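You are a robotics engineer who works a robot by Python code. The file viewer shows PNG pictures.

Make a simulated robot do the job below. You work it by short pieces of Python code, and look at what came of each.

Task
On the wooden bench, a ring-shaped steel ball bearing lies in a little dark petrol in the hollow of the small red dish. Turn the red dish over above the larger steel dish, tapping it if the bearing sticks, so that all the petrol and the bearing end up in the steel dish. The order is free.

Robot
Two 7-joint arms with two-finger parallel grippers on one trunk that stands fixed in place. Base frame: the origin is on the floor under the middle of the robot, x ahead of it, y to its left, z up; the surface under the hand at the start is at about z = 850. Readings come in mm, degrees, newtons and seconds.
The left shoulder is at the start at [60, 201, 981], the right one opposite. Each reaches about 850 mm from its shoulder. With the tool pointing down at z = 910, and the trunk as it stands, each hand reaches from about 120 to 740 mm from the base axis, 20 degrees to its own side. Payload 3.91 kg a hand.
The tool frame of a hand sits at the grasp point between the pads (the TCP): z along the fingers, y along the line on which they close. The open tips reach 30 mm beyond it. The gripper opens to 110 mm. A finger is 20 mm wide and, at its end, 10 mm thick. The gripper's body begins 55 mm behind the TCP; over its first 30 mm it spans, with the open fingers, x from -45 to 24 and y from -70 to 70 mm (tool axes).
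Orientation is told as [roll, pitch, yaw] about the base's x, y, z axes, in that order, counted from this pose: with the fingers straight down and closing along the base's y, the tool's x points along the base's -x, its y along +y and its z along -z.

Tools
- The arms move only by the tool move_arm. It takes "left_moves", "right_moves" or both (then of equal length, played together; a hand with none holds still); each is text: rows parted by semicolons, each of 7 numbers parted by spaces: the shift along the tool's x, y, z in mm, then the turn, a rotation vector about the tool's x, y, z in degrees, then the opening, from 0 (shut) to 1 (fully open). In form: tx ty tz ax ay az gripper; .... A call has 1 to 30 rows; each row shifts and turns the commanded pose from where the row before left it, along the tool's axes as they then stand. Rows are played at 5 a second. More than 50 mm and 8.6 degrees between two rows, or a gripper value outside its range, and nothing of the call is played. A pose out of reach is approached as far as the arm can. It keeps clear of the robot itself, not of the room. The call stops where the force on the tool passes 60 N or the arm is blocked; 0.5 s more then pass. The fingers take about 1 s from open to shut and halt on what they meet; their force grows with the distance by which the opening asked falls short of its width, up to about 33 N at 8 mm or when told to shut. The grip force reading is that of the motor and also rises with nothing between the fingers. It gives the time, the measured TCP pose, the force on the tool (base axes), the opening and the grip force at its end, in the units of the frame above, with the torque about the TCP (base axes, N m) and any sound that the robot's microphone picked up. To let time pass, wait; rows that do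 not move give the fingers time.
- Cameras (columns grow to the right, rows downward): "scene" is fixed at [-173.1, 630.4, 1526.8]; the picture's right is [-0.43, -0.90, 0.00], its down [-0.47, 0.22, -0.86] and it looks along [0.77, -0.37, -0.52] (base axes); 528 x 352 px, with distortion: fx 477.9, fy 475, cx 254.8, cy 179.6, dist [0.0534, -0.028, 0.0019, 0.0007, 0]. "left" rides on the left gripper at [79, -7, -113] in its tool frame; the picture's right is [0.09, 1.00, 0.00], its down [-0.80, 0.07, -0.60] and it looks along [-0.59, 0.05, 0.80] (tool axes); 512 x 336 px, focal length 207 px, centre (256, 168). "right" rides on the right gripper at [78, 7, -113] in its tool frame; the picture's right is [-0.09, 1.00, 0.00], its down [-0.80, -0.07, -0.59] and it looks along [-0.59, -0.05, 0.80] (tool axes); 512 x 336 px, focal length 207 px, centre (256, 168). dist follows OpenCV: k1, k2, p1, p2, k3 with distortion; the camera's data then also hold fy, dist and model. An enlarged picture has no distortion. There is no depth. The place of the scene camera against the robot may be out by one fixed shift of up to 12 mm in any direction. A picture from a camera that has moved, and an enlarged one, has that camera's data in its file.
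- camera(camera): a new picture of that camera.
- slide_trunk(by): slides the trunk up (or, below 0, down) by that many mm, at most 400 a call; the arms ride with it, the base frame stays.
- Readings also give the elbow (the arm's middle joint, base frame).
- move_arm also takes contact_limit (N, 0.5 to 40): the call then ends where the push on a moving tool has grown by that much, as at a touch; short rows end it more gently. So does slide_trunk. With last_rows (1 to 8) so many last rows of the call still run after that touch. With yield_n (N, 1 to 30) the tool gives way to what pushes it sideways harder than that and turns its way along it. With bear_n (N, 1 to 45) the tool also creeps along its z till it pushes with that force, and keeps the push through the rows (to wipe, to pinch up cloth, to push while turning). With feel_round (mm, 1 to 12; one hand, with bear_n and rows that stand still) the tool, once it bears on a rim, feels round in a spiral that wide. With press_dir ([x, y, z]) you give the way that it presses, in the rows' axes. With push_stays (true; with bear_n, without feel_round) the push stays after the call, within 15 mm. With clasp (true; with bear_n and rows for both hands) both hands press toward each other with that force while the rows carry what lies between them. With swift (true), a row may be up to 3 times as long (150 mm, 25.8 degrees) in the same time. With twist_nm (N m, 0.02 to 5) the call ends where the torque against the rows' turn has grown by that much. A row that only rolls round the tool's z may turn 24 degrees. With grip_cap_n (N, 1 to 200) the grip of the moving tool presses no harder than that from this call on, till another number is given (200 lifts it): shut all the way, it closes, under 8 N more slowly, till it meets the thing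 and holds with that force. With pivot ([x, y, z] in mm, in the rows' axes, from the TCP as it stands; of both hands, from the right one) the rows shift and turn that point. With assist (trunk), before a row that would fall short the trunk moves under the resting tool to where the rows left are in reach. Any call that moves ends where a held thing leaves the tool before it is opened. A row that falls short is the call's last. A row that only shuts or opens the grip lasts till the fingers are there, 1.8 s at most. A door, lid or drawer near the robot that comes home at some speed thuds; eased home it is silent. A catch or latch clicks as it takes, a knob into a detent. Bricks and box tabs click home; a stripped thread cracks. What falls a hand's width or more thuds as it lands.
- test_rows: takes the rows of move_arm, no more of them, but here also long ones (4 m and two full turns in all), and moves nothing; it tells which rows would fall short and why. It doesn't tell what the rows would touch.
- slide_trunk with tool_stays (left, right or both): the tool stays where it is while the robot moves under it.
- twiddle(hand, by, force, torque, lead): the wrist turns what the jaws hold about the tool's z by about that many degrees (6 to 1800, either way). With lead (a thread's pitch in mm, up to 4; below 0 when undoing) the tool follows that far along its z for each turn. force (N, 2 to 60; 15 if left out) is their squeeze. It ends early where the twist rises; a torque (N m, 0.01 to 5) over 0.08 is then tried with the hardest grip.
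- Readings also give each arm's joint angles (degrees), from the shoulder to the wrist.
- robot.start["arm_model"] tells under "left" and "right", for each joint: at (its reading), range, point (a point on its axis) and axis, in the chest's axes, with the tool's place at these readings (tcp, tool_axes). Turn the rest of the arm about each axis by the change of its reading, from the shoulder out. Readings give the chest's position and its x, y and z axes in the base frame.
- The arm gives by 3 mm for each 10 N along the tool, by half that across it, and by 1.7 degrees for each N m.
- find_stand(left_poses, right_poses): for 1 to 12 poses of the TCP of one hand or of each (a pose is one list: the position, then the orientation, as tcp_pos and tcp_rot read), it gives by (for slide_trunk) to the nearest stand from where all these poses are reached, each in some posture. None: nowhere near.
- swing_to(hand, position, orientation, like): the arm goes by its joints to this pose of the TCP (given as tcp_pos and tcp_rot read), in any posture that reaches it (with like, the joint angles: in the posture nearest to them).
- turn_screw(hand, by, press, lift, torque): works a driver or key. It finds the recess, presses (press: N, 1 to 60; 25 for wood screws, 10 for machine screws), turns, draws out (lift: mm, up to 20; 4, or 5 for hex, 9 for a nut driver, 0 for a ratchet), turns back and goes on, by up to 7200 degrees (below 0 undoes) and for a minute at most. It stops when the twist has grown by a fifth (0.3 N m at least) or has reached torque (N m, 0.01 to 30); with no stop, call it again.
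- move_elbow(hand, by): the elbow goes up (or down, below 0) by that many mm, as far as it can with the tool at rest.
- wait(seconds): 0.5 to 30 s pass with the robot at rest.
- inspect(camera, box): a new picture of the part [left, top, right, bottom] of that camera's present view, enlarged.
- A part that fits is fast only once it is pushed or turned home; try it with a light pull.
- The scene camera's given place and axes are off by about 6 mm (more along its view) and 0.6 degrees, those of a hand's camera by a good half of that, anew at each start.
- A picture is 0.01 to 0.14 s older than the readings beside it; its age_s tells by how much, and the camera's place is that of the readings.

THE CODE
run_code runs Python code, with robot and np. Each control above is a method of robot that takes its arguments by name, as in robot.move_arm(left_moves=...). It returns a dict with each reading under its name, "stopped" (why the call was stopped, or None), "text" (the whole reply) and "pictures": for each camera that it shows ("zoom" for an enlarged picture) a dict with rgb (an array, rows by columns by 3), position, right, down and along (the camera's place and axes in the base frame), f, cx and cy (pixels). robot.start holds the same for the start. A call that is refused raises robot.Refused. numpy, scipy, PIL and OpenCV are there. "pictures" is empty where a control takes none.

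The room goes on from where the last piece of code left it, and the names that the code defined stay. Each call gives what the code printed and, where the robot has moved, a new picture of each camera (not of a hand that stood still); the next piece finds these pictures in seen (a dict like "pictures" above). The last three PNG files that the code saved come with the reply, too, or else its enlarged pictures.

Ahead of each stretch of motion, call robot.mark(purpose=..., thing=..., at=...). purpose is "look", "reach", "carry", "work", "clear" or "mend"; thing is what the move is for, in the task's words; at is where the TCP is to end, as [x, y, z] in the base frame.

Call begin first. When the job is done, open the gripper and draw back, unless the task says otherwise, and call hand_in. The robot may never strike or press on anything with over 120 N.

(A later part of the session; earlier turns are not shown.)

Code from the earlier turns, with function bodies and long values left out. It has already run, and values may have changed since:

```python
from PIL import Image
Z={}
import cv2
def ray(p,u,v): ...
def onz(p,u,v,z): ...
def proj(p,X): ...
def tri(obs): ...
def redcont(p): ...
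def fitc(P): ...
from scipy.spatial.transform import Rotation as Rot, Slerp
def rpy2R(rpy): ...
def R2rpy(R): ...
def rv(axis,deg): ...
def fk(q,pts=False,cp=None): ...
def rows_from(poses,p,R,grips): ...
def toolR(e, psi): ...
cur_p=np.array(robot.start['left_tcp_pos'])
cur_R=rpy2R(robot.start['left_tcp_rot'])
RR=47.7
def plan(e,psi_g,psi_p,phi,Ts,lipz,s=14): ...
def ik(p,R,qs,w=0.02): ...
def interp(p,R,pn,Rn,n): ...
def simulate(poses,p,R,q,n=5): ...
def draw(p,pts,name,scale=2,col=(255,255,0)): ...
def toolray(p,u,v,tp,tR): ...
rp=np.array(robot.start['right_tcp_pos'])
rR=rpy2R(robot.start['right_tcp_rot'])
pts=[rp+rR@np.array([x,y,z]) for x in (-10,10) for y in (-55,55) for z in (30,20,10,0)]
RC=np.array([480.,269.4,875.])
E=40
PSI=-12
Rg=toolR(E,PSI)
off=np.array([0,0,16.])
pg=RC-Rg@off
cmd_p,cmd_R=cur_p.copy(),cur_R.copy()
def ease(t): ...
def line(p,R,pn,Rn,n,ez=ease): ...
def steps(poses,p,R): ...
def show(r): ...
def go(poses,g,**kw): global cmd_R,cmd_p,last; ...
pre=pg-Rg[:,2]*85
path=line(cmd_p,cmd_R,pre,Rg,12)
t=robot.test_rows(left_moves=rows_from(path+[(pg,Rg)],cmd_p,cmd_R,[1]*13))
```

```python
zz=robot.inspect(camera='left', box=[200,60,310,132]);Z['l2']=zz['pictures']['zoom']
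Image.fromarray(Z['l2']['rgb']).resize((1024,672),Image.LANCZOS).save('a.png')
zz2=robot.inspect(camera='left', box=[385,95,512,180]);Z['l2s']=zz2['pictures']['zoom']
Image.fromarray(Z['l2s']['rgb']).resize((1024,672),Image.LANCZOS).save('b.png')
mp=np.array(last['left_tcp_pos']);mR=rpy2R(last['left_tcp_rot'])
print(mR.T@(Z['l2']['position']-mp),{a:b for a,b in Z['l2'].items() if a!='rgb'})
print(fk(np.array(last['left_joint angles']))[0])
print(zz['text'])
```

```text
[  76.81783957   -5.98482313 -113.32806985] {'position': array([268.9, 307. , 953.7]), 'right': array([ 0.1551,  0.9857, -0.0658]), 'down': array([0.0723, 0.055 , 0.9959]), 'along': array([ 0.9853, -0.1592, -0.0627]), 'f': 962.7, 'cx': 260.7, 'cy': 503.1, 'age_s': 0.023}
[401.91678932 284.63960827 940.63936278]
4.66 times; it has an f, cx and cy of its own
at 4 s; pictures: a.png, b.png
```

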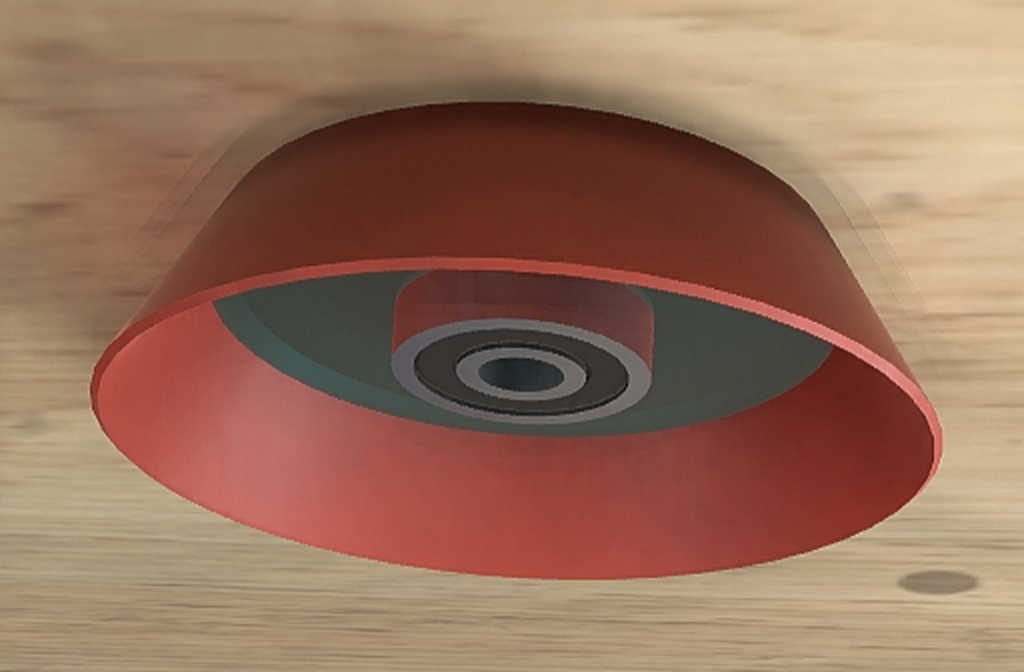

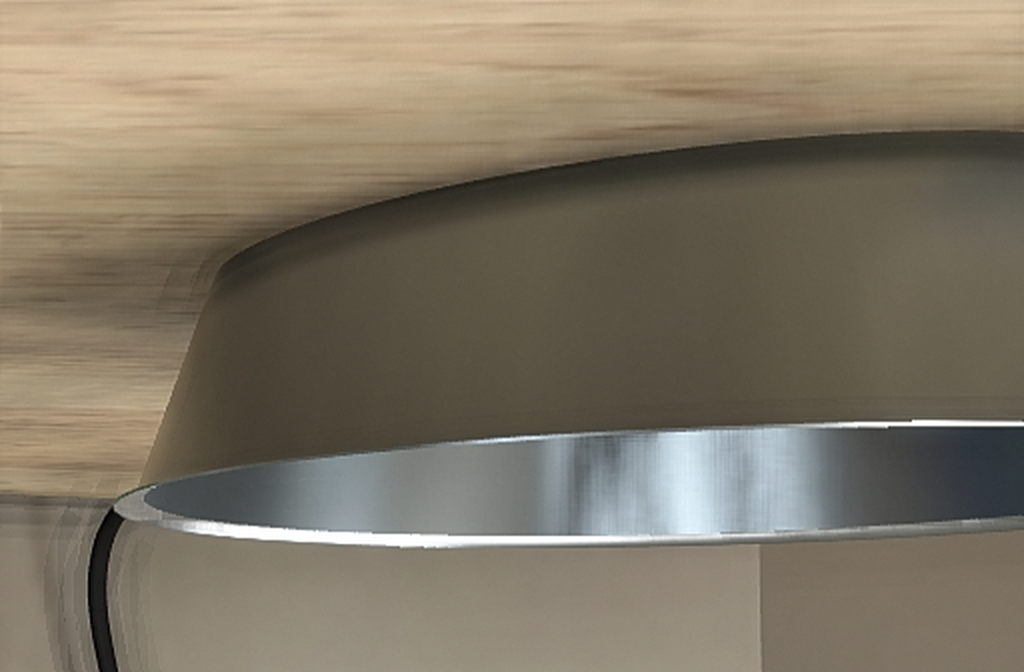

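```python
def corr(p,R,d=(3,0,3)):
    q=dict(p);q['position']=p['position']+R@np.array(d,float);return q
print('cam from cmd',cmd_p+cmd_R@[79,-7,-113],'from meas',mp+mR@[79,-7,-113],'given',Z['l2']['position'])
rimpts=[(91,397),(100,362),(130,329),(200,293),(300,268),(400,258),(500,257),(600,264),(700,282),(800,316),(880,357),(930,402),(943,440),(930,480),(880,521),(800,553),(700,573),(600,579),(500,576),(400,562),(300,539),(200,500),(130,457),(100,425)]
botpts=[(262,163),(300,139),(350,120),(420,106),(500,101),(580,107),(660,123),(730,149),(790,184)]
for name,d in (('raw',(0,0,0)),('corr',(3,0,3))):
    p=corr(Z['l2'],mR,d)
    for z in (872,874,876,878):
        P=np.array([onz(p,u/2-.25,v/2-.25,z) for u,v in rimpts]);print(name,'rim',z,[np.round(x,1) for x in fitc(P)])
    for z in (846,848,850,852,854):
        P=np.array([onz(p,u/2-.25,v/2-.25,z) for u,v in botpts]);print(name,'bot',z,[np.round(x,1) for x in fitc(P)])
p=corr(Z['l2s'],mR)
sp=[(113,507),(140,486),(250,464),(400,447),(600,431),(800,422),(1000,420),(150,527),(250,539),(400,547),(600,546),(800,541),(1000,532)]
sb=[(225,262),(300,225),(400,196),(600,157),(800,136),(950,130)]
for z in (890,893,896,899,902):
    P=np.array([onz(p,u/2,v/2,z) for u,v in sp]);print('steel rim',z,[np.round(x,1) for x in fitc(P)])
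for z in (848,850,852):
    P=np.array([onz(p,u/2,v/2,z) for u,v in sb]);print('steel bot',z,[np.round(x,1) for x in fitc(P)])
poses=plan(40,-12,-12,45,[0,30,60,90,110,130,145],[945,935,920,915,920,935,955])[1:]
print(robot.test_rows(left_moves=rows_from(poses,cmd_p,cmd_R,[1]*len(poses)))['text'])
```

```text
cam from cmd [268.52289637 307.19446186 952.03903747] from meas [267.55751442 306.25574032 951.81748889] given [268.9 307.  953.7]
raw rim 872 [array([494.4, 265.6]), np.float64(51.5), np.float64(0.9)]
raw rim 874 [array([488.9, 266.6]), np.float64(50.2), np.float64(0.9)]
raw rim 876 [array([483.4, 267.7]), np.float64(49.0), np.float64(0.8)]
raw rim 878 [array([477.9, 268.7]), np.float64(47.7), np.float64(0.8)]
raw bot 846 [array([498.8, 265. ]), np.float64(37.1), np.float64(0.1)]
raw bot 848 [array([494.6, 265.8]), np.float64(36.4), np.float64(0.1)]
raw bot 850 [array([490.3, 266.6]), np.float64(35.7), np.float64(0.1)]
raw bot 852 [array([486. , 267.3]), np.float64(35.1), np.float64(0.1)]
raw bot 854 [array([481.8, 268.1]), np.float64(34.4), np.float64(0.1)]
corr rim 872 [array([483.1, 267.7]), np.float64(48.8), np.float64(0.8)]
corr rim 874 [array([477.6, 268.7]), np.float64(47.6), np.float64(0.8)]
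corr rim 876 [array([472.1, 269.7]), np.float64(46.3), np.float64(0.8)]
corr rim 878 [array([466.6, 270.7]), np.float64(45.0), np.float64(0.8)]
corr bot 846 [array([490.2, 266.6]), np.float64(35.7), np.float64(0.1)]
corr bot 848 [array([485.9, 267.3]), np.float64(35.0), np.float64(0.1)]
corr bot 850 [array([481.6, 268.1]), np.float64(34.3), np.float64(0.1)]
corr bot 852 [array([477.4, 268.9]), np.float64(33.6), np.float64(0.1)]
corr bot 854 [array([473.1, 269.7]), np.float64(32.9), np.float64(0.1)]
steel rim 890 [array([654.9, 585.1]), np.float64(92.7), np.float64(3.8)]
steel rim 893 [array([635.4, 571. ]), np.float64(88.0), np.float64(3.7)]
steel rim 896 [array([616., 557.]), np.float64(83.4), np.float64(3.5)]
steel rim 899 [array([596.5, 543. ]), np.float64(78.7), np.float64(3.3)]
steel rim 902 [array([577.1, 528.9]), np.float64(74.0), np.float64(3.1)]
steel bot 848 [array([614.5, 558. ]), np.float64(63.4), np.float64(0.4)]
steel bot 850 [array([607.7, 553. ]), np.float64(62.2), np.float64(0.4)]
steel bot 852 [array([600.9, 548.1]), np.float64(60.9), np.float64(0.4)]
every row is in reach
at 4 s; pictures: scene
```

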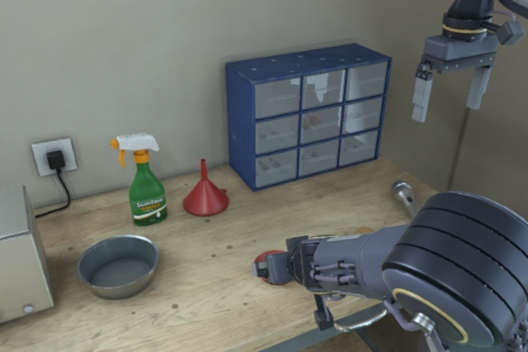

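```python
RC=np.array([480.3,268.3,872.7]);SC=np.array([609.,555.,897.])
off=np.array([0.5,0,16.5])
pg=RC-Rg@off
robot.mark(purpose='reach',thing='small red dish',at=[float(x) for x in np.round(pg)])
path=line(cmd_p,cmd_R,pg,Rg,7)
print(steps(path,cmd_p,cmd_R))
r=go(path,1)
zz=robot.inspect(camera='left', box=[150,85,362,224]);Z['l3']=zz['pictures']['zoom']
p=corr(Z['l3'],cmd_R)
ring=[RC+47.6*np.array([np.cos(a),np.sin(a),0]) for a in np.linspace(0,2*np.pi,36)]
tips=[cmd_p+cmd_R@np.array([x,y,30]) for x in (-10,10) for y in (-55,55)]
draw(p,ring+tips,'a.png')
```

```text
[(4.8, 0.0), (12.3, 0.0), (16.9, 0.0), (18.4, 0.0), (16.9, 0.0), (12.3, 0.0), (4.8, 0.0)]
{'stopped': None, 'time_s': 5.4, 'left_tcp_pos': [466.6, 269.5, 884.0], 'left_tcp_rot': [0.0, -50.0, -12.4], 'left_wrist_force': [0.1, -0.2, -0.2], 'left_wrist_torque': [0.01, 0.0, 0.0], 'left_gripper_width': 109.9, 'left_grasp_force': 0.0, 'left_joint angles': [-108.8, -28.3, -117.1, 130.2, 41.1, -18.2, -89.2], 'left_elbow': [110.7, 443.1, 1210.3], "left joints allow a turn about the tool's z of": [130.0, -310.0]}
["left joints allow a turn about the tool's z of: [130.0, -310.0]", 'trunk travel left (down, up): [-425.0, 165.0]']
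cmd [468.3 270.9 883.7] [  0. -50. -12.]
at 5 s; pictures: scene, left, a.png
```

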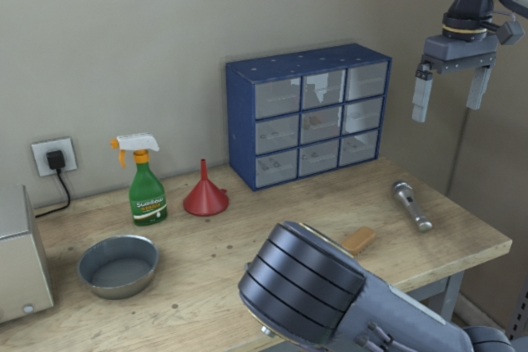

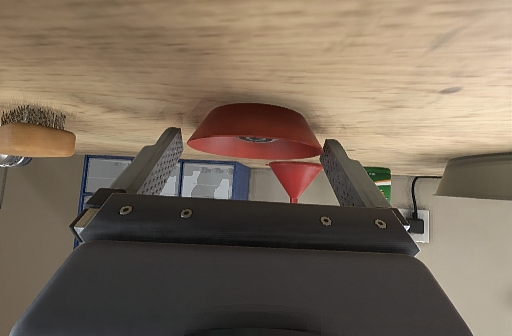

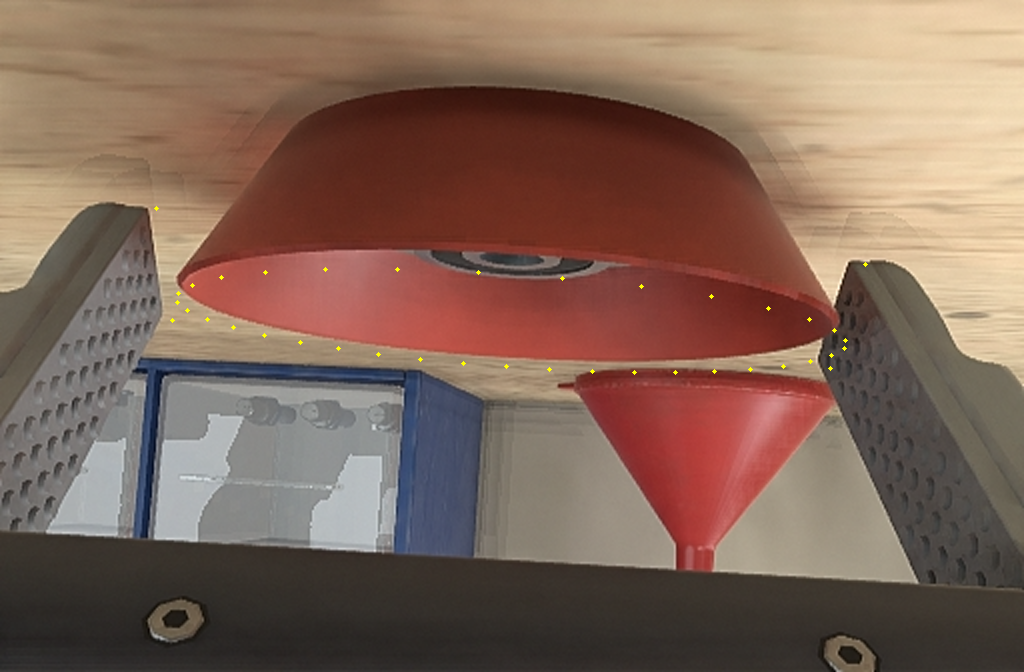

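```python
def toolcam(p):
    # camera in the tool frame: nominal mount + fingertip correction (from the start picture)
    q=dict(p);s=Z['fa'];R=rpy2R(robot.start['left_tcp_rot']);tp=np.array(robot.start['left_tcp_pos'])
    q['position']=R.T@(s['position']-tp)+np.array([3,0,3.])
    for k in('right','down','along'): q[k]=R.T@s[k]
    return q
def worldcam(p,tp,R):
    q=toolcam(p);q['position']=tp+R@q['position']
    for k in('right','down','along'): q[k]=R@q[k]
    return q
p=worldcam(Z['l3'],cmd_p,cmd_R)
rimpts=[(178,282),(200,264),(260,251),(350,243),(450,242),(550,247),(650,258),(750,278),(815,299),(838,320),(815,341),(750,354),(650,360),(550,358),(450,350),(350,337),(260,320),(200,302)]
botpts=[(300,120),(340,101),(400,90),(480,86),(560,92),(640,106),(700,125),(735,145)]
for z in (869,870,871,872,873):
    P=np.array([onz(p,u/2-.25,v/2-.25,z) for u,v in rimpts]);c,r_,s=fitc(P);print('rim',z,np.round(c,1),round(r_,1),round(s,1),np.round(cmd_R.T@(np.r_[c,z]-cmd_p),1))
for z in (846,847,848,849,850,851):
    P=np.array([onz(p,u/2-.25,v/2-.25,z) for u,v in botpts]);c,r_,s=fitc(P);print('bot',z,np.round(c,1),round(r_,1),round(s,1),np.round(cmd_R.T@(np.r_[c,z+23]-cmd_p),1))
draw(p,ring+tips,'a.png')
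def pourposes(Rp,psi_p,phi,Ts,lipz,sh=None):
    pd=np.array([np.cos(np.radians(psi_p-phi)),np.sin(np.radians(psi_p-phi)),0]);ax=np.cross([0,0,1],pd);out=[]
    for i,(T,lz) in enumerate(zip(Ts,lipz)):
        Q=rv(ax,T);lip=np.array([SC[0],SC[1],lz])+(0 if sh is None else sh[i])*pd;c=lip-Q@pd*RR
        out.append((c-Q@Rp@off,Q@Rp))
    return out
pp=pourposes(Rg,-12,45,[0,30,60,90,110,130,145],[945,935,920,915,920,935,955])
poses=[(cmd_p+[0,0,70],Rg)]+pp
print(robot.test_rows(left_moves=rows_from(poses,cmd_p,cmd_R,[1]*len(poses)))['text'])
simulate(poses,cmd_p,cmd_R,np.array(last['left_joint angles']),n=8)
```

```text
rim 869 [492.7 267.3] 53.5 1.8 [-4.6  1.6 28.3]
rim 870 [485.9 268.5] 51.2 1.7 [-0.9  1.3 22.4]
rim 871 [479.1 269.6] 48.9 1.6 [ 2.8  1.  16.4]
rim 872 [472.2 270.7] 46.6 1.5 [ 6.4  0.7 10.5]
rim 873 [465.4 271.9] 44.3 1.5 [10.1  0.4  4.6]
bot 846 [488.5 267.5] 36.6 0.1 [-2.   1.  25.2]
bot 847 [485.2 268.1] 35.8 0.1 [-0.5  0.8 21.9]
bot 848 [481.8 268.7] 35.0 0.1 [ 0.9  0.7 18.7]
bot 849 [478.5 269.2] 34.2 0.1 [ 2.3  0.5 15.4]
bot 850 [475.1 269.8] 33.4 0.1 [ 3.7  0.4 12.2]
bot 851 [471.8 270.4] 32.6 0.1 [5.1 0.2 8.9]
left hand would fall short: row 5, 6, 7, 8 (row 5: joint 1 at its end (1 is at the shoulder); short by 20.0 mm and 20.0 degrees; another posture of the arm reaches the last pose; with assist the robot looks for a place from which the rows are in reach)
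tcp [468. 271. 954.] q [-122.   -6. -133.  126.   53.    1.  -86.] err 0.0 wrist [ 315.  304. 1085.] elbow [  79.  347. 1286.] cam [332. 293. 966.]
tcp [571. 598. 956.] q [-118.  -39. -147.   58.   10.   47.  -68.] err 0.0 wrist [ 417.  630. 1088.] elbow [ 160.  470. 1161.] cam [435. 619. 968.]
tcp [578. 587. 973.] q [-129.  -35. -147.   61.  -34.   47.  -44.] err 0.0 wrist [ 468.  552. 1142.] elbow [ 181.  439. 1189.] cam [ 452.  593. 1029.]
tcp [592. 566. 974.] q [-129.  -48. -115.   62.  -97.   75.  -25.] err 0.0 wrist [ 530.  456. 1136.] elbow [ 219.  464. 1124.] cam [ 487.  540. 1060.]
tcp [608. 541. 971.] q [-129.  -70.  -90.   71. -149.  101.  -38.] err 29.9 wrist [ 548.  379. 1076.] elbow [ 259.  474. 1005.] cam [ 529.  475. 1064.]
tcp [618. 525. 969.] q [-129.  -73.  -96.   77. -164.  105.  -46.] err 52.1 wrist [ 547.  348. 1024.] elbow [263. 472. 988.] cam [ 556.  434. 1052.]
tcp [626. 513. 971.] q [-129.  -67. -110.   81. -164.  104.  -49.] err 77.8 wrist [533. 338. 992.] elbow [ 255.  475. 1024.] cam [ 578.  400. 1034.]
tcp [630. 506. 978.] q [-129.  -61. -117.   85. -164.  102.  -54.] err 99.4 wrist [518. 339. 982.] elbow [ 246.  474. 1054.] cam [ 590.  381. 1021.]
at 5 s; pictures: scene, a.png
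```

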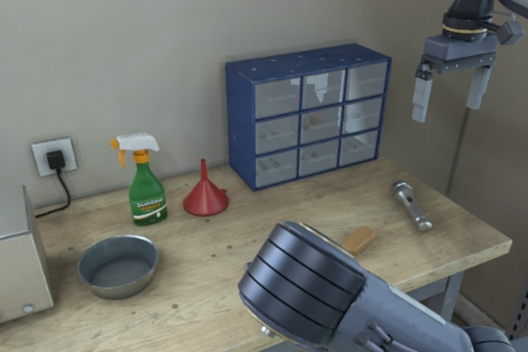

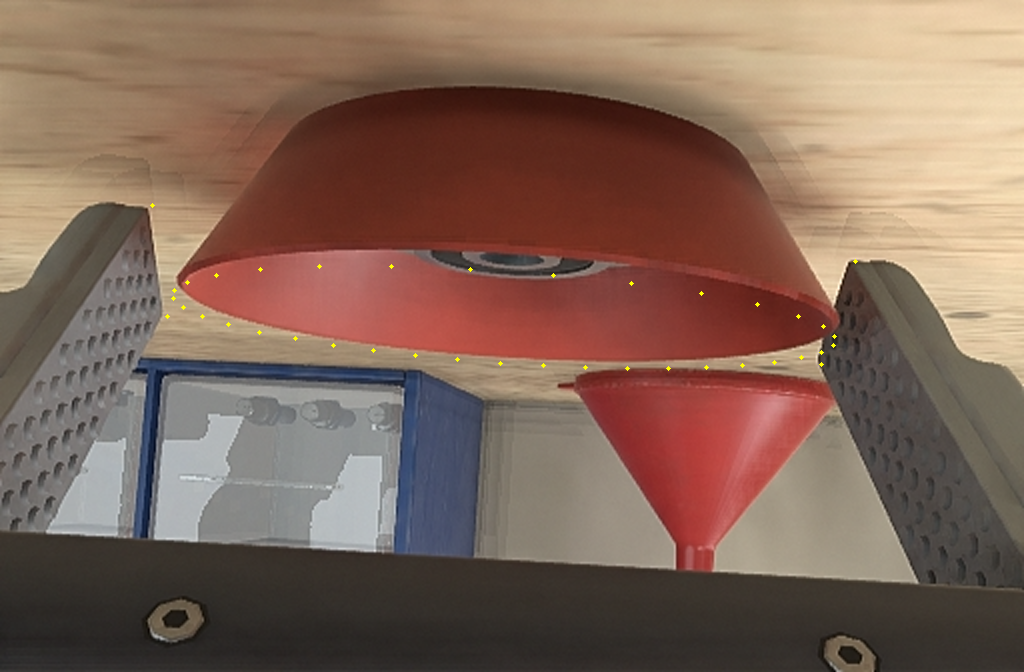

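```python
off=np.array([2.,0,16.])
def pour_pose(T,lz,H,phi=45,sh=0.,side=1,e=E,base=None):
    # dish tilted by T toward a lip phi degrees to the left (side=1) of the fingers' heading; tool heading kept at H
    Rp=toolR(e,0);a=np.radians(side*phi);pd=np.array([np.cos(a),np.sin(a),0]);ax=np.cross([0,0,1],pd)
    Q=rv(ax,T);zt=(Q@Rp)[:,2];Y=rv([0,0,1],H-np.degrees(np.arctan2(zt[1],zt[0])))
    b=SC if base is None else base
    lip=np.array([b[0],b[1],lz])+sh*(Y@pd);c=lip-Y@Q@pd*RR
    R=Y@Q@Rp
    return (c-R@off,R)
Ts=[0,15,30,45,60,75,90,105,120,135,150];Lz=[945,940,935,928,922,918,915,915,920,930,945]
qn=np.array(last['left_joint angles'])
for H in (0,15,30,45):
    pp=[pour_pose(T,lz,H) for T,lz in zip(Ts,Lz)]
    poses=[(cmd_p+[0,0,70],Rg)]+pp+pp[::-1][2::2]+[(cmd_p+[0,0,70],Rg),(cmd_p,Rg)]
    print(H,robot.test_rows(left_moves=rows_from(poses,cmd_p,cmd_R,[1]*len(poses)))['text'])
for H in (15,30):
    pp=[pour_pose(T,lz,H) for T,lz in zip(Ts,Lz)]
    simulate([(cmd_p+[0,0,70],Rg)]+pp,cmd_p,cmd_R,qn,n=5)
```

```text
0 every row is in reach
15 every row is in reach
30 every row is in reach
45 left hand would fall short: row 5 (row 5: joint 1 at its end (1 is at the shoulder); short by 4.0 mm and 7.0 degrees; another posture of the arm reaches the last pose; with assist the robot looks for a place from which the rows are in reach)
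tcp [468. 271. 954.] q [-122.   -6. -133.  126.   52.    1.  -85.] err 0.0 wrist [ 315.  304. 1085.] elbow [  79.  347. 1286.] cam [332. 293. 966.]
tcp [575. 511. 957.] q [-126.  -26. -147.   89.  -50.   15.   17.] err 0.0 wrist [ 423.  470. 1089.] elbow [ 146.  420. 1224.] cam [444. 469. 969.]
tcp [586. 510. 966.] q [-129.  -29. -144.   79.  -43.   33.   25.] err 0.0 wrist [ 457.  475. 1122.] elbow [ 164.  424. 1214.] cam [ 468.  448. 1004.]
tcp [601. 513. 973.] q [-129.  -36. -135.   68.  -50.   48.   48.] err 0.0 wrist [ 490.  483. 1143.] elbow [ 184.  440. 1186.] cam [ 509.  431. 1034.]
tcp [614. 524. 976.] q [-129.  -40. -130.   62.  -54.   54.   75.] err 0.0 wrist [ 505.  495. 1147.] elbow [ 197.  450. 1165.] cam [ 553.  429. 1056.]
tcp [615. 537. 976.] q [-128.  -39. -133.   64.  -51.   46.   98.] err 0.0 wrist [ 494.  504. 1138.] elbow [ 188.  450. 1171.] cam [ 575.  445. 1070.]
tcp [607. 547. 975.] q [-123.  -35. -136.   72.  -49.   31.  117.] err 0.0 wrist [ 464.  509. 1116.] elbow [ 165.  450. 1185.] cam [ 569.  462. 1076.]
tcp [595. 553. 970.] q [-121.  -31. -143.   82.  -47.   10.  132.] err 0.0 wrist [ 429.  508. 1082.] elbow [ 148.  442. 1202.] cam [ 545.  475. 1073.]
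tcp [582. 557. 966.] q [-118.  -30. -147.   90.  -35.  -11.  129.] err 0.0 wrist [ 397.  507. 1039.] elbow [ 140.  443. 1204.] cam [ 514.  484. 1061.]
tcp [571. 559. 962.] q [-111.  -35. -142.   95.  -36.  -29.  133.] err 0.0 wrist [375. 507. 992.] elbow [ 130.  465. 1181.] cam [ 483.  491. 1044.]
tcp [561. 562. 961.] q [-106.  -42. -138.   96.  -42.  -45.  138.] err 0.0 wrist [364. 509. 946.] elbow [ 123.  491. 1144.] cam [ 456.  499. 1024.]
tcp [556. 566. 962.] q [-104.  -50. -135.   94.  -50.  -57.  145.] err 0.0 wrist [366. 515. 904.] elbow [ 122.  513. 1099.] cam [ 436.  510. 1003.]
tcp [468. 271. 954.] q [-122.   -6. -133.  126.   52.    1.  -85.] err 0.0 wrist [ 315.  304. 1085.] elbow [  79.  347. 1286.] cam [332. 293. 966.]
tcp [587. 503. 957.] q [-129.  -30. -141.   89.   89.  -30. -114.] err 0.0 wrist [ 451.  425. 1089.] elbow [ 165.  425. 1212.] cam [472. 429. 969.]
tcp [598. 505. 966.] q [-129.  -34. -134.   78.  107.  -44. -119.] err 0.0 wrist [ 483.  439. 1122.] elbow [ 179.  437. 1193.] cam [ 501.  415. 1004.]
tcp [612. 512. 973.] q [-129.  -42. -124.   67.  107.  -58. -105.] err 0.0 wrist [ 512.  455. 1143.] elbow [ 201.  453. 1158.] cam [ 544.  409. 1034.]
tcp [622. 526. 976.] q [-129.  -46. -118.   60.  104.  -63.  -82.] err 0.0 wrist [ 525.  470. 1147.] elbow [ 213.  460. 1136.] cam [ 587.  419. 1056.]
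tcp [620. 539. 976.] q [-126.  -44. -120.   64.  102.  -56.  -55.] err 0.0 wrist [ 511.  476. 1138.] elbow [ 199.  464. 1142.] cam [ 605.  440. 1070.]
tcp [609. 547. 975.] q [-121.  -40. -122.   74.   96.  -44.  -27.] err 0.0 wrist [ 481.  472. 1116.] elbow [ 172.  467. 1158.] cam [ 594.  455. 1076.]
tcp [596. 549. 970.] q [-115.  -38. -123.   86.   73.  -33.   10.] err 0.0 wrist [ 447.  463. 1081.] elbow [ 147.  469. 1169.] cam [ 568.  461. 1073.]
tcp [583. 550. 966.] q [-105.  -45. -111.   95.   39.  -37.   42.] err 0.0 wrist [ 417.  454. 1039.] elbow [ 121.  502. 1125.] cam [ 536.  462. 1061.]
tcp [571. 549. 962.] q [ -98.  -59. -101.  101.   12.  -45.   58.] err 0.0 wrist [395. 448. 992.] elbow [ 100.  531. 1048.] cam [ 504.  461. 1044.]
tcp [561. 550. 961.] q [-95. -73. -96. 102. -12. -48.  68.] err 0.0 wrist [384. 447. 946.] elbow [ 86. 539. 964.] cam [ 476.  462. 1024.]
tcp [555. 551. 962.] q [-94. -84. -93. 100. -36. -46.  84.] err 0.0 wrist [385. 453. 904.] elbow [ 82. 529. 899.] cam [ 453.  467. 1003.]
at 5 s; pictures: scene
```

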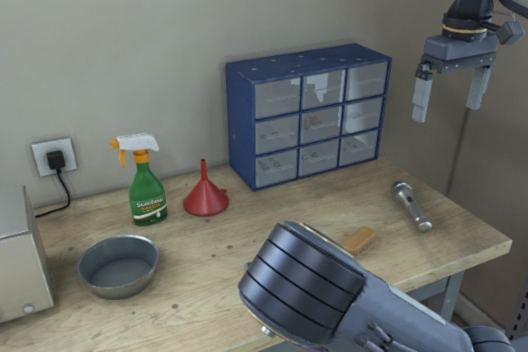

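```python
robot.mark(purpose='reach',thing='small red dish',at=[float(x) for x in np.round(cmd_p)])
r=go([(cmd_p,cmd_R)]*2,0.0,grip_cap_n=22)
zz=robot.inspect(camera='left', box=[150,85,362,224]);Z['l4']=zz['pictures']['zoom']
Image.fromarray(Z['l4']['rgb']).resize((1024,672),Image.LANCZOS).save('a.png')
qn=np.array(last['left_joint angles'])
for H in (-12,0):
    pp=[pour_pose(T,lz,H) for T,lz in zip(Ts,Lz)]
    simulate([(cmd_p+[0,40,60],Rg)]+pp,cmd_p,cmd_R,qn,n=4)
```

```text
{'stopped': None, 'time_s': 6.8, 'left_tcp_pos': [466.6, 269.6, 884.4], 'left_tcp_rot': [0.0, -50.0, -12.2], 'left_wrist_force': [0.5, -1.0, 0.2], 'left_mean force': [-0.04, 0.01, 0.13], 'left_wrist_torque': [0.0, 0.0, 0.01], 'left_gripper_width': 94.9, 'left_grasp_force': 19.6, 'left_joint angles': [-108.9, -28.0, -117.3, 130.1, 41.4, -17.9, -89.3], 'left_elbow': [111.3, 443.8, 1210.4], "left joints allow a turn about the tool's z of": [130.0, -310.0]}
["left joints allow a turn about the tool's z of: [130.0, -310.0]", 'trunk travel left (down, up): [-425.0, 165.0]']
cmd [468.3 270.9 883.7] [  0. -50. -12.]
tcp [468. 311. 944.] q [-106.  -10. -123.  124.   46.    5.  -87.] err 0.0 wrist [ 315.  344. 1075.] elbow [  76.  369. 1274.] cam [332. 333. 956.]
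tcp [558. 531. 957.] q [-118.  -31. -147.   76.   15.   36.  -69.] err 0.0 wrist [ 405.  564. 1089.] elbow [ 139.  445. 1202.] cam [422. 553. 969.]
tcp [568. 525. 966.] q [-124.  -32. -147.   69.   -4.   45.  -34.] err 0.0 wrist [ 438.  553. 1122.] elbow [ 158.  439. 1201.] cam [ 435.  524. 1004.]
tcp [583. 521. 973.] q [-129.  -35. -146.   61.  -15.   53.   -2.] err 0.0 wrist [ 470.  545. 1143.] elbow [ 181.  438. 1190.] cam [ 463.  490. 1034.]
tcp [599. 525. 976.] q [-129.  -39. -140.   55.  -24.   58.   29.] err 0.0 wrist [ 489.  548. 1147.] elbow [ 194.  448. 1169.] cam [ 502.  469. 1056.]
tcp [606. 536. 976.] q [-128.  -40. -142.   55.  -18.   54.   49.] err 0.0 wrist [ 483.  562. 1138.] elbow [ 194.  451. 1167.] cam [ 529.  472. 1070.]
tcp [604. 549. 975.] q [-122.  -39. -139.   59.   -8.   46.   58.] err 0.0 wrist [ 458.  580. 1116.] elbow [ 173.  462. 1164.] cam [ 531.  490. 1076.]
tcp [596. 560. 970.] q [-112.  -41. -131.   65.    3.   37.   58.] err 0.0 wrist [ 427.  595. 1081.] elbow [ 144.  483. 1149.] cam [ 515.  513. 1073.]
tcp [586. 569. 966.] q [-102.  -48. -119.   70.   12.   30.   52.] err 0.0 wrist [ 399.  609. 1039.] elbow [ 111.  510. 1111.] cam [ 492.  534. 1061.]
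tcp [577. 576. 962.] q [ -95.  -58. -107.   72.   18.   28.   45.] err 0.0 wrist [378. 619. 992.] elbow [  84.  532. 1049.] cam [ 468.  555. 1044.]
tcp [570. 583. 961.] q [-92. -70. -97.  72.  22.  30.  40.] err 0.0 wrist [370. 626. 946.] elbow [ 72. 540. 981.] cam [ 448.  575. 1024.]
tcp [566. 589. 962.] q [-93. -80. -91.  69.  26.  36.  37.] err 0.0 wrist [374. 630. 904.] elbow [ 77. 535. 923.] cam [ 434.  594. 1003.]
tcp [468. 311. 944.] q [-106.  -10. -123.  124.   46.    5.  -87.] err 0.0 wrist [ 315.  344. 1075.] elbow [  76.  369. 1274.] cam [332. 333. 956.]
tcp [564. 521. 957.] q [-120.  -27. -147.   84.    5.   22.  -50.] err 0.0 wrist [ 407.  521. 1089.] elbow [ 137.  431. 1217.] cam [427. 514. 969.]
tcp [575. 517. 966.] q [-126.  -29. -147.   75.  -16.   36.  -13.] err 0.0 wrist [ 442.  517. 1122.] elbow [ 156.  429. 1212.] cam [ 445.  488. 1004.]
tcp [590. 516. 973.] q [-129.  -34. -143.   66.  -28.   48.   19.] err 0.0 wrist [ 475.  517. 1143.] elbow [ 178.  436. 1194.] cam [ 480.  461. 1034.]
tcp [605. 523. 976.] q [-129.  -38. -137.   59.  -35.   53.   48.] err 0.0 wrist [ 493.  523. 1147.] elbow [ 192.  447. 1173.] cam [ 522.  448. 1056.]
tcp [610. 536. 976.] q [-128.  -38. -140.   60.  -29.   47.   68.] err 0.0 wrist [ 485.  536. 1138.] elbow [ 188.  448. 1175.] cam [ 548.  457. 1070.]
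tcp [605. 548. 975.] q [-122.  -36. -138.   67.  -21.   36.   79.] err 0.0 wrist [ 457.  548. 1116.] elbow [ 165.  456. 1177.] cam [ 546.  475. 1076.]
tcp [595. 557. 970.] q [-111.  -38. -129.   75.  -12.   22.   80.] err 0.0 wrist [ 423.  557. 1081.] elbow [ 133.  476. 1165.] cam [ 526.  494. 1073.]
tcp [584. 564. 966.] q [ -98.  -46. -113.   81.   -7.   12.   75.] err 0.0 wrist [ 392.  564. 1039.] elbow [  95.  510. 1117.] cam [ 499.  511. 1061.]
tcp [573. 569. 962.] q [-90. -62. -98.  85.  -8.   6.  68.] err 0.0 wrist [370. 569. 992.] elbow [  62.  537. 1029.] cam [ 471.  526. 1044.]
tcp [565. 574. 961.] q [-89. -80. -84.  85. -11.   7.  61.] err 0.0 wrist [360. 574. 946.] elbow [ 52. 535. 923.] cam [ 447.  541. 1024.]
tcp [560. 579. 962.] q [-89. -84. -87.  82.  46.  18.   9.] err 0.0 wrist [364. 579. 904.] elbow [ 56. 530. 899.] cam [ 430.  556. 1003.]
at 7 s; pictures: scene, left, a.png
```

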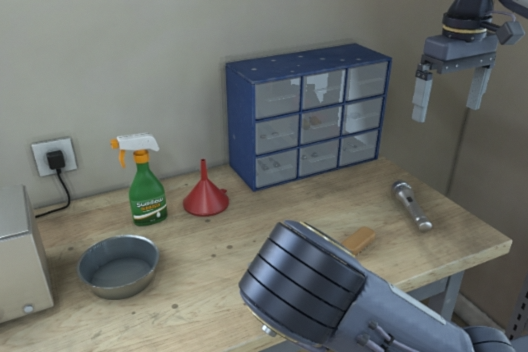

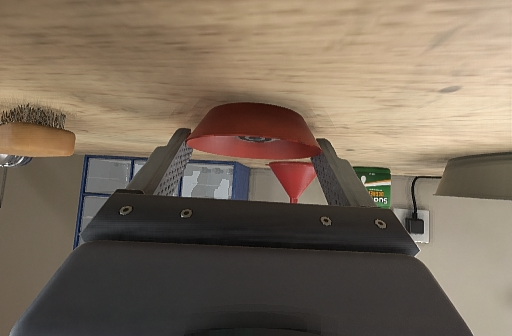

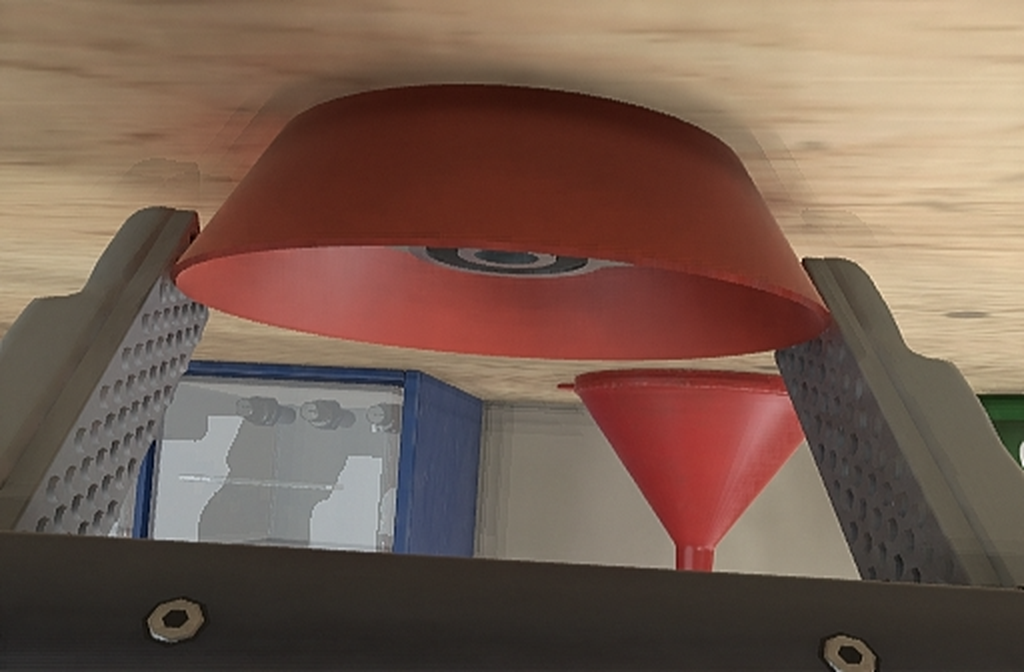

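```python
def boxpts(x0,x1,y0,y1,z0,z1,d=6):
    xs=np.linspace(x0,x1,max(2,int((x1-x0)/d)+1));ys=np.linspace(y0,y1,max(2,int((y1-y0)/d)+1));zs=np.linspace(z0,z1,max(2,int((z1-z0)/d)+1))
    return np.array(np.meshgrid(xs,ys,zs)).reshape(3,-1).T
Rg0=toolR(E,0)
dishpts=np.array([Rg0.T@np.array([(47.6-13.3*t)*np.cos(a),(47.6-13.3*t)*np.sin(a),-23*t])+off for t in(0,.5,1) for a in np.linspace(0,6.28,48)])
parts={'dish':dishpts,'fing':np.r_[boxpts(-10,10,47,59,0,30,4),boxpts(-12,12,47,68,-55,0,4),boxpts(-10,10,-59,-47,0,30,4),boxpts(-12,12,-68,-47,-55,0,4)],
'body':np.r_[boxpts(-45,24,-72,72,-85,-55),boxpts(-50,35,-80,80,-140,-85,10)],'cam':boxpts(54,104,-32,18,-138,-88,12),
'wrist':np.array([[65*np.cos(a),65*np.sin(a),z] for a in np.linspace(0,6.28,24) for z in(-150,-205,-260)])}
def clear(p,R):
    o={}
    for k,P in parts.items():
        W=p+P@R.T
        rr=np.hypot(W[:,0]-SC[0],W[:,1]-SC[1]);Q=np.c_[rr,W[:,2]]
        a=np.array([63,850.]);b=np.array([77,897.]);t=np.clip((Q-a)@(b-a)/((b-a)@(b-a)),0,1)
        ds=np.linalg.norm(Q-(a+t[:,None]*(b-a)),axis=1).min()-3
        db=np.linalg.norm(np.maximum(0,np.c_[575-W[:,0],688-W[:,1],W[:,2]-1030]),axis=1).min()
        o[k]=(int(ds),int(W[:,2].min()-850),int(db))
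    return o
from scipy.interpolate import PchipInterpolator as PC
lzf=PC([0,30,60,80,100,120,140,150],[942,934,918,908,908,918,935,948])
shf=PC([0,60,90,120,140,150],[-5,-8,-10,-14,-18,-18])
PHI=35
for H in (-12,-5,3):
    pp=[pour_pose(T,float(lzf(T)),H,PHI,float(shf(T))) for T in range(0,141,14)]
    poses=[(cmd_p+[0,20,45],Rg),(cmd_p+[30,110,70],Rg)]+pp+pp[::-1][2::2]+[(cmd_p+[30,110,70],Rg),(cmd_p+[0,20,45],Rg),(cmd_p,Rg)]
    print(H,robot.test_rows(left_moves=rows_from(poses,cmd_p,cmd_R,[0]*len(poses)))['text'])
H=-5
pp=[pour_pose(T,float(lzf(T)),H,PHI,float(shf(T))) for T in range(0,141,14)]
for T,(p_,R_) in zip(range(0,141,14),pp): print(T,np.round(p_),clear(p_,R_))
simulate([(cmd_p+[0,40,60],Rg)]+pp,cmd_p,cmd_R,qn,n=4)
```

```text
-12 every row is in reach
-5 every row is in reach
3 every row is in reach
0 [552. 530. 954.] {'dish': (19, 69, 112), 'fing': (28, 76, 91), 'body': (78, 120, 90), 'cam': (104, 80, 179), 'wrist': (166, 150, 151)}
14 [560. 523. 964.] {'dish': (29, 70, 118), 'fing': (38, 76, 96), 'body': (90, 132, 84), 'cam': (119, 115, 188), 'wrist': (179, 189, 145)}
28 [575. 517. 972.] {'dish': (35, 70, 128), 'fing': (36, 75, 106), 'body': (94, 139, 82), 'cam': (132, 148, 199), 'wrist': (189, 218, 140)}
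42 [596. 515. 975.] {'dish': (38, 70, 139), 'fing': (33, 73, 126), 'body': (95, 141, 96), 'cam': (141, 174, 212), 'wrist': (190, 231, 135)}
56 [612. 525. 974.] {'dish': (39, 68, 136), 'fing': (30, 69, 148), 'body': (87, 137, 110), 'cam': (144, 193, 214), 'wrist': (181, 224, 122)}
70 [614. 538. 969.] {'dish': (39, 61, 121), 'fing': (27, 60, 114), 'body': (66, 114, 82), 'cam': (143, 193, 190), 'wrist': (162, 202, 107)}
84 [607. 548. 966.] {'dish': (43, 58, 107), 'fing': (27, 56, 88), 'body': (48, 92, 51), 'cam': (140, 190, 165), 'wrist': (144, 172, 103)}
98 [598. 555. 962.] {'dish': (45, 58, 96), 'fing': (23, 56, 72), 'body': (33, 72, 46), 'cam': (133, 182, 146), 'wrist': (128, 137, 110)}
112 [589. 560. 961.] {'dish': (47, 62, 89), 'fing': (21, 61, 63), 'body': (23, 56, 48), 'cam': (125, 173, 136), 'wrist': (116, 101, 126)}
126 [582. 564. 961.] {'dish': (52, 72, 83), 'fing': (22, 69, 57), 'body': (14, 41, 53), 'cam': (117, 161, 134), 'wrist': (106, 66, 142)}
140 [577. 567. 962.] {'dish': (60, 85, 78), 'fing': (23, 71, 53), 'body': (4, 24, 54), 'cam': (109, 143, 136), 'wrist': (96, 24, 146)}
tcp [468. 311. 944.] q [-106.  -10. -123.  124.   46.    5.  -87.] err 0.0 wrist [ 315.  344. 1075.] elbow [  76.  369. 1274.] cam [332. 333. 956.]
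tcp [552. 530. 954.] q [-117.  -28. -147.   82.   14.   28.  -63.] err 0.0 wrist [ 396.  543. 1086.] elbow [ 132.  437. 1213.] cam [415. 535. 966.]
tcp [560. 523. 964.] q [-124.  -29. -147.   74.  -10.   40.  -27.] err 0.0 wrist [ 431.  535. 1123.] elbow [ 150.  432. 1212.] cam [ 429.  511. 1004.]
tcp [575. 517. 972.] q [-129.  -33. -144.   64.  -24.   53.    4.] err 0.0 wrist [ 471.  526. 1148.] elbow [ 177.  435. 1196.] cam [ 459.  479. 1037.]
tcp [596. 515. 975.] q [-129.  -42. -130.   55.  -42.   66.   41.] err 0.0 wrist [ 506.  523. 1159.] elbow [ 202.  453. 1157.] cam [ 511.  450. 1062.]
tcp [612. 525. 974.] q [-129.  -46. -125.   50.  -46.   66.   71.] err 0.0 wrist [ 515.  533. 1154.] elbow [ 212.  460. 1138.] cam [ 559.  450. 1077.]
tcp [614. 538. 969.] q [-124.  -45. -125.   55.  -41.   56.   90.] err 0.0 wrist [ 494.  548. 1135.] elbow [ 192.  470. 1139.] cam [ 572.  471. 1083.]
tcp [607. 548. 966.] q [-115.  -44. -122.   64.  -35.   42.   99.] err 0.0 wrist [ 460.  561. 1107.] elbow [ 159.  485. 1137.] cam [ 558.  494. 1083.]
tcp [598. 555. 962.] q [-105.  -46. -114.   72.  -29.   28.   99.] err 0.0 wrist [ 425.  570. 1072.] elbow [ 124.  504. 1119.] cam [ 532.  513. 1076.]
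tcp [589. 560. 961.] q [ -97.  -55. -104.   78.  -25.   19.   95.] err 0.0 wrist [ 397.  577. 1031.] elbow [  92.  526. 1071.] cam [ 504.  529. 1064.]
tcp [582. 564. 961.] q [-92. -68. -92.  80. -25.  14.  88.] err 0.0 wrist [380. 582. 988.] elbow [ 71. 540. 993.] cam [ 477.  542. 1048.]
tcp [577. 567. 962.] q [-92. -84. -80.  81. -25.  15.  80.] err 0.0 wrist [374. 585. 944.] elbow [ 70. 531. 901.] cam [ 457.  554. 1028.]
at 7 s; pictures: scene
```

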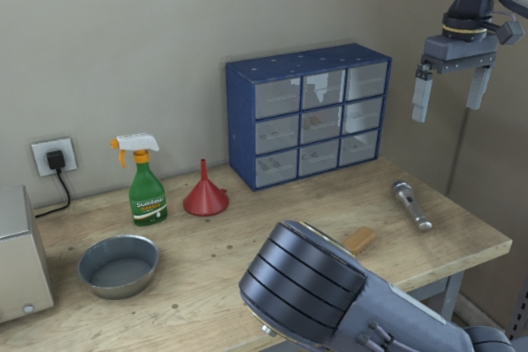

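```python
lzf=PC([0,30,60,80,100,120,140,150],[942,934,918,909,911,928,955,968])
H=-5
def PP(T): return pour_pose(T,float(lzf(T)),H,PHI,float(shf(T)))
grasp_p,grasp_R=cmd_p.copy(),cmd_R.copy()
def bez(P,R0_,R1_,n,ez=ease):
    sl=Slerp([0,1],Rot.from_matrix([R0_,R1_]));u=np.linspace(0,1,400)[:,None]
    C=(1-u)**3*P[0]+3*(1-u)**2*u*P[1]+3*(1-u)*u**2*P[2]+u**3*P[3]
    s=np.r_[0,np.cumsum(np.linalg.norm(np.diff(C,axis=0),axis=1))];s/=s[-1];out=[]
    for t in np.linspace(0,1,n+1)[1:]:
        e=min(1,ez(t));out.append((np.array([np.interp(e,s,C[:,i]) for i in range(3)]),sl(e).as_matrix()))
    return out
p1,R1=PP(0)
path=bez([grasp_p,grasp_p+[0,0,85],p1+[-40,-150,5],p1],grasp_R,R1,17)
print(steps(path,cmd_p,cmd_R))
print([min(v[0] for v in clear(*x).values()) for x in path])
tail=[PP(T) for T in range(14,141,14)]
t=robot.test_rows(left_moves=rows_from(path+tail,cmd_p,cmd_R,[0]*27));print(t['text'])
if 'every row' in t['text']:
    robot.mark(purpose='carry',thing='small red dish',at=[float(x) for x in np.round(p1)])
    r=go(path,0.0)
```

```text
[(3.1, 0.1), (8.8, 0.2), (13.7, 0.3), (17.8, 0.4), (21.2, 0.5), (23.9, 0.5), (25.8, 0.6), (26.9, 0.6), (27.3, 0.6), (26.9, 0.6), (25.8, 0.6), (23.9, 0.5), (21.3, 0.5), (17.9, 0.4), (13.7, 0.3), (8.8, 0.2), (3.1, 0.1)]
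[169, 168, 166, 160, 145, 126, 103, 79, 56, 38, 29, 21, 20, 19, 19, 19, 19]
every row is in reach
{'stopped': 'stopped in row 12 (left hand): the held thing left the tool; the commanded pose is now the measured one', 'time_s': 9.5, 'left_tcp_pos': [517.6, 411.4, 958.3], 'left_tcp_rot': [0.2, -49.9, -7.9], 'left_wrist_force': [0.1, 0.5, -0.7], 'left_wrist_torque': [0.0, -0.01, -0.02], 'left_gripper_width': 65.9, 'left_grasp_force': 0.0, 'left_joint angles': [-113.9, -16.4, -137.6, 105.3, 18.1, 15.1, -62.3], 'left_elbow': [102.1, 395.7, 1254.3], "left joints allow a turn about the tool's z of": [180.0, -240.0]}
["left joints allow a turn about the tool's z of: [180.0, -240.0]", 'trunk travel left (down, up): [-424.0, 166.0]', 'stopped in row 12 (left hand): the held thing left the tool; the commanded pose is now the measured one']
cmd [517.6 411.4 958.3] [  0.2 -49.9  -7.9]
at 10 s; pictures: scene, left
```

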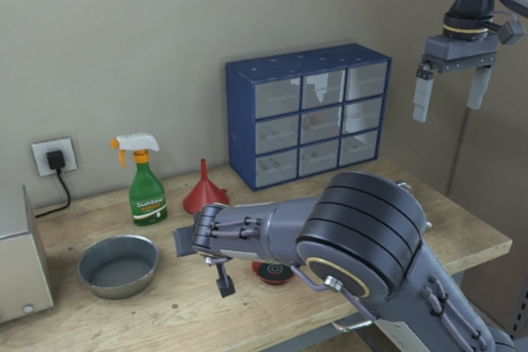

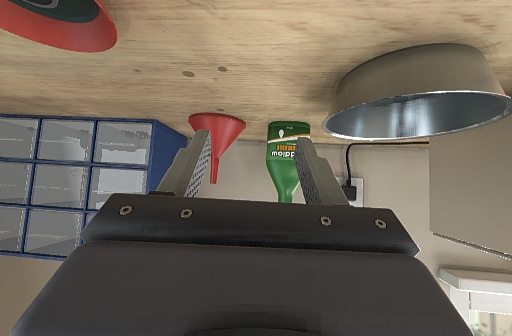

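```python
Z['m1']=robot.inspect(camera='scene', box=[222,240,322,307])['pictures']['zoom']
Z['m2']=robot.inspect(camera='left', box=[0,0,170,112])['pictures']['zoom']
Z['m3']=robot.inspect(camera='right', box=[325,60,475,160])['pictures']['zoom']
for n in ('m1','m2','m3'):
    p=Z[n];Image.fromarray(p['rgb']).resize((p['rgb'].shape[1]*2,p['rgb'].shape[0]*2),Image.LANCZOS).save(n+'.png')
print(last['text'])
```

```text
time_s: 9.5
left_tcp_pos: [517.6, 411.4, 958.3]
left_tcp_rot: [0.2, -49.9, -7.9]
left_wrist_force: [0.1, 0.5, -0.7]
left_wrist_torque: [0.0, -0.01, -0.02]
left_gripper_width: 65.9
left_grasp_force: 0.0
left_joint angles: [-113.9, -16.4, -137.6, 105.3, 18.1, 15.1, -62.3]
left_elbow: [102.1, 395.7, 1254.3]
right_tcp_pos: [377.7, 5.0, 1219.6]
right_tcp_rot: [-0.1, 0.2, 0.0]
right_wrist_force: [0.3, -0.1, -0.4]
right_wrist_torque: [0.0, 0.0, -0.03]
right_gripper_width: 110.0
right_grasp_force: 0.0
right_joint angles: [-52.1, 28.4, -8.7, 52.5, -11.0, 113.1, 40.9]
right_elbow: [158.7, -183.9, 1301.9]
left joints allow a turn about the tool's z of: [180.0, -240.0]
trunk travel left (down, up): [-424.0, 166.0]
chest position: [1.1, 1.1, 979.1]
chest axes: [[1.0, 0.0, -0.0013], [0.0, 1.0, -0.0009], [0.0013, 0.0009, 1.0]]
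stopped in row 12 (left hand): the held thing left the tool; the commanded pose is now the measured one
at 12 s; pictures: m1.png, m2.png, m3.png
```

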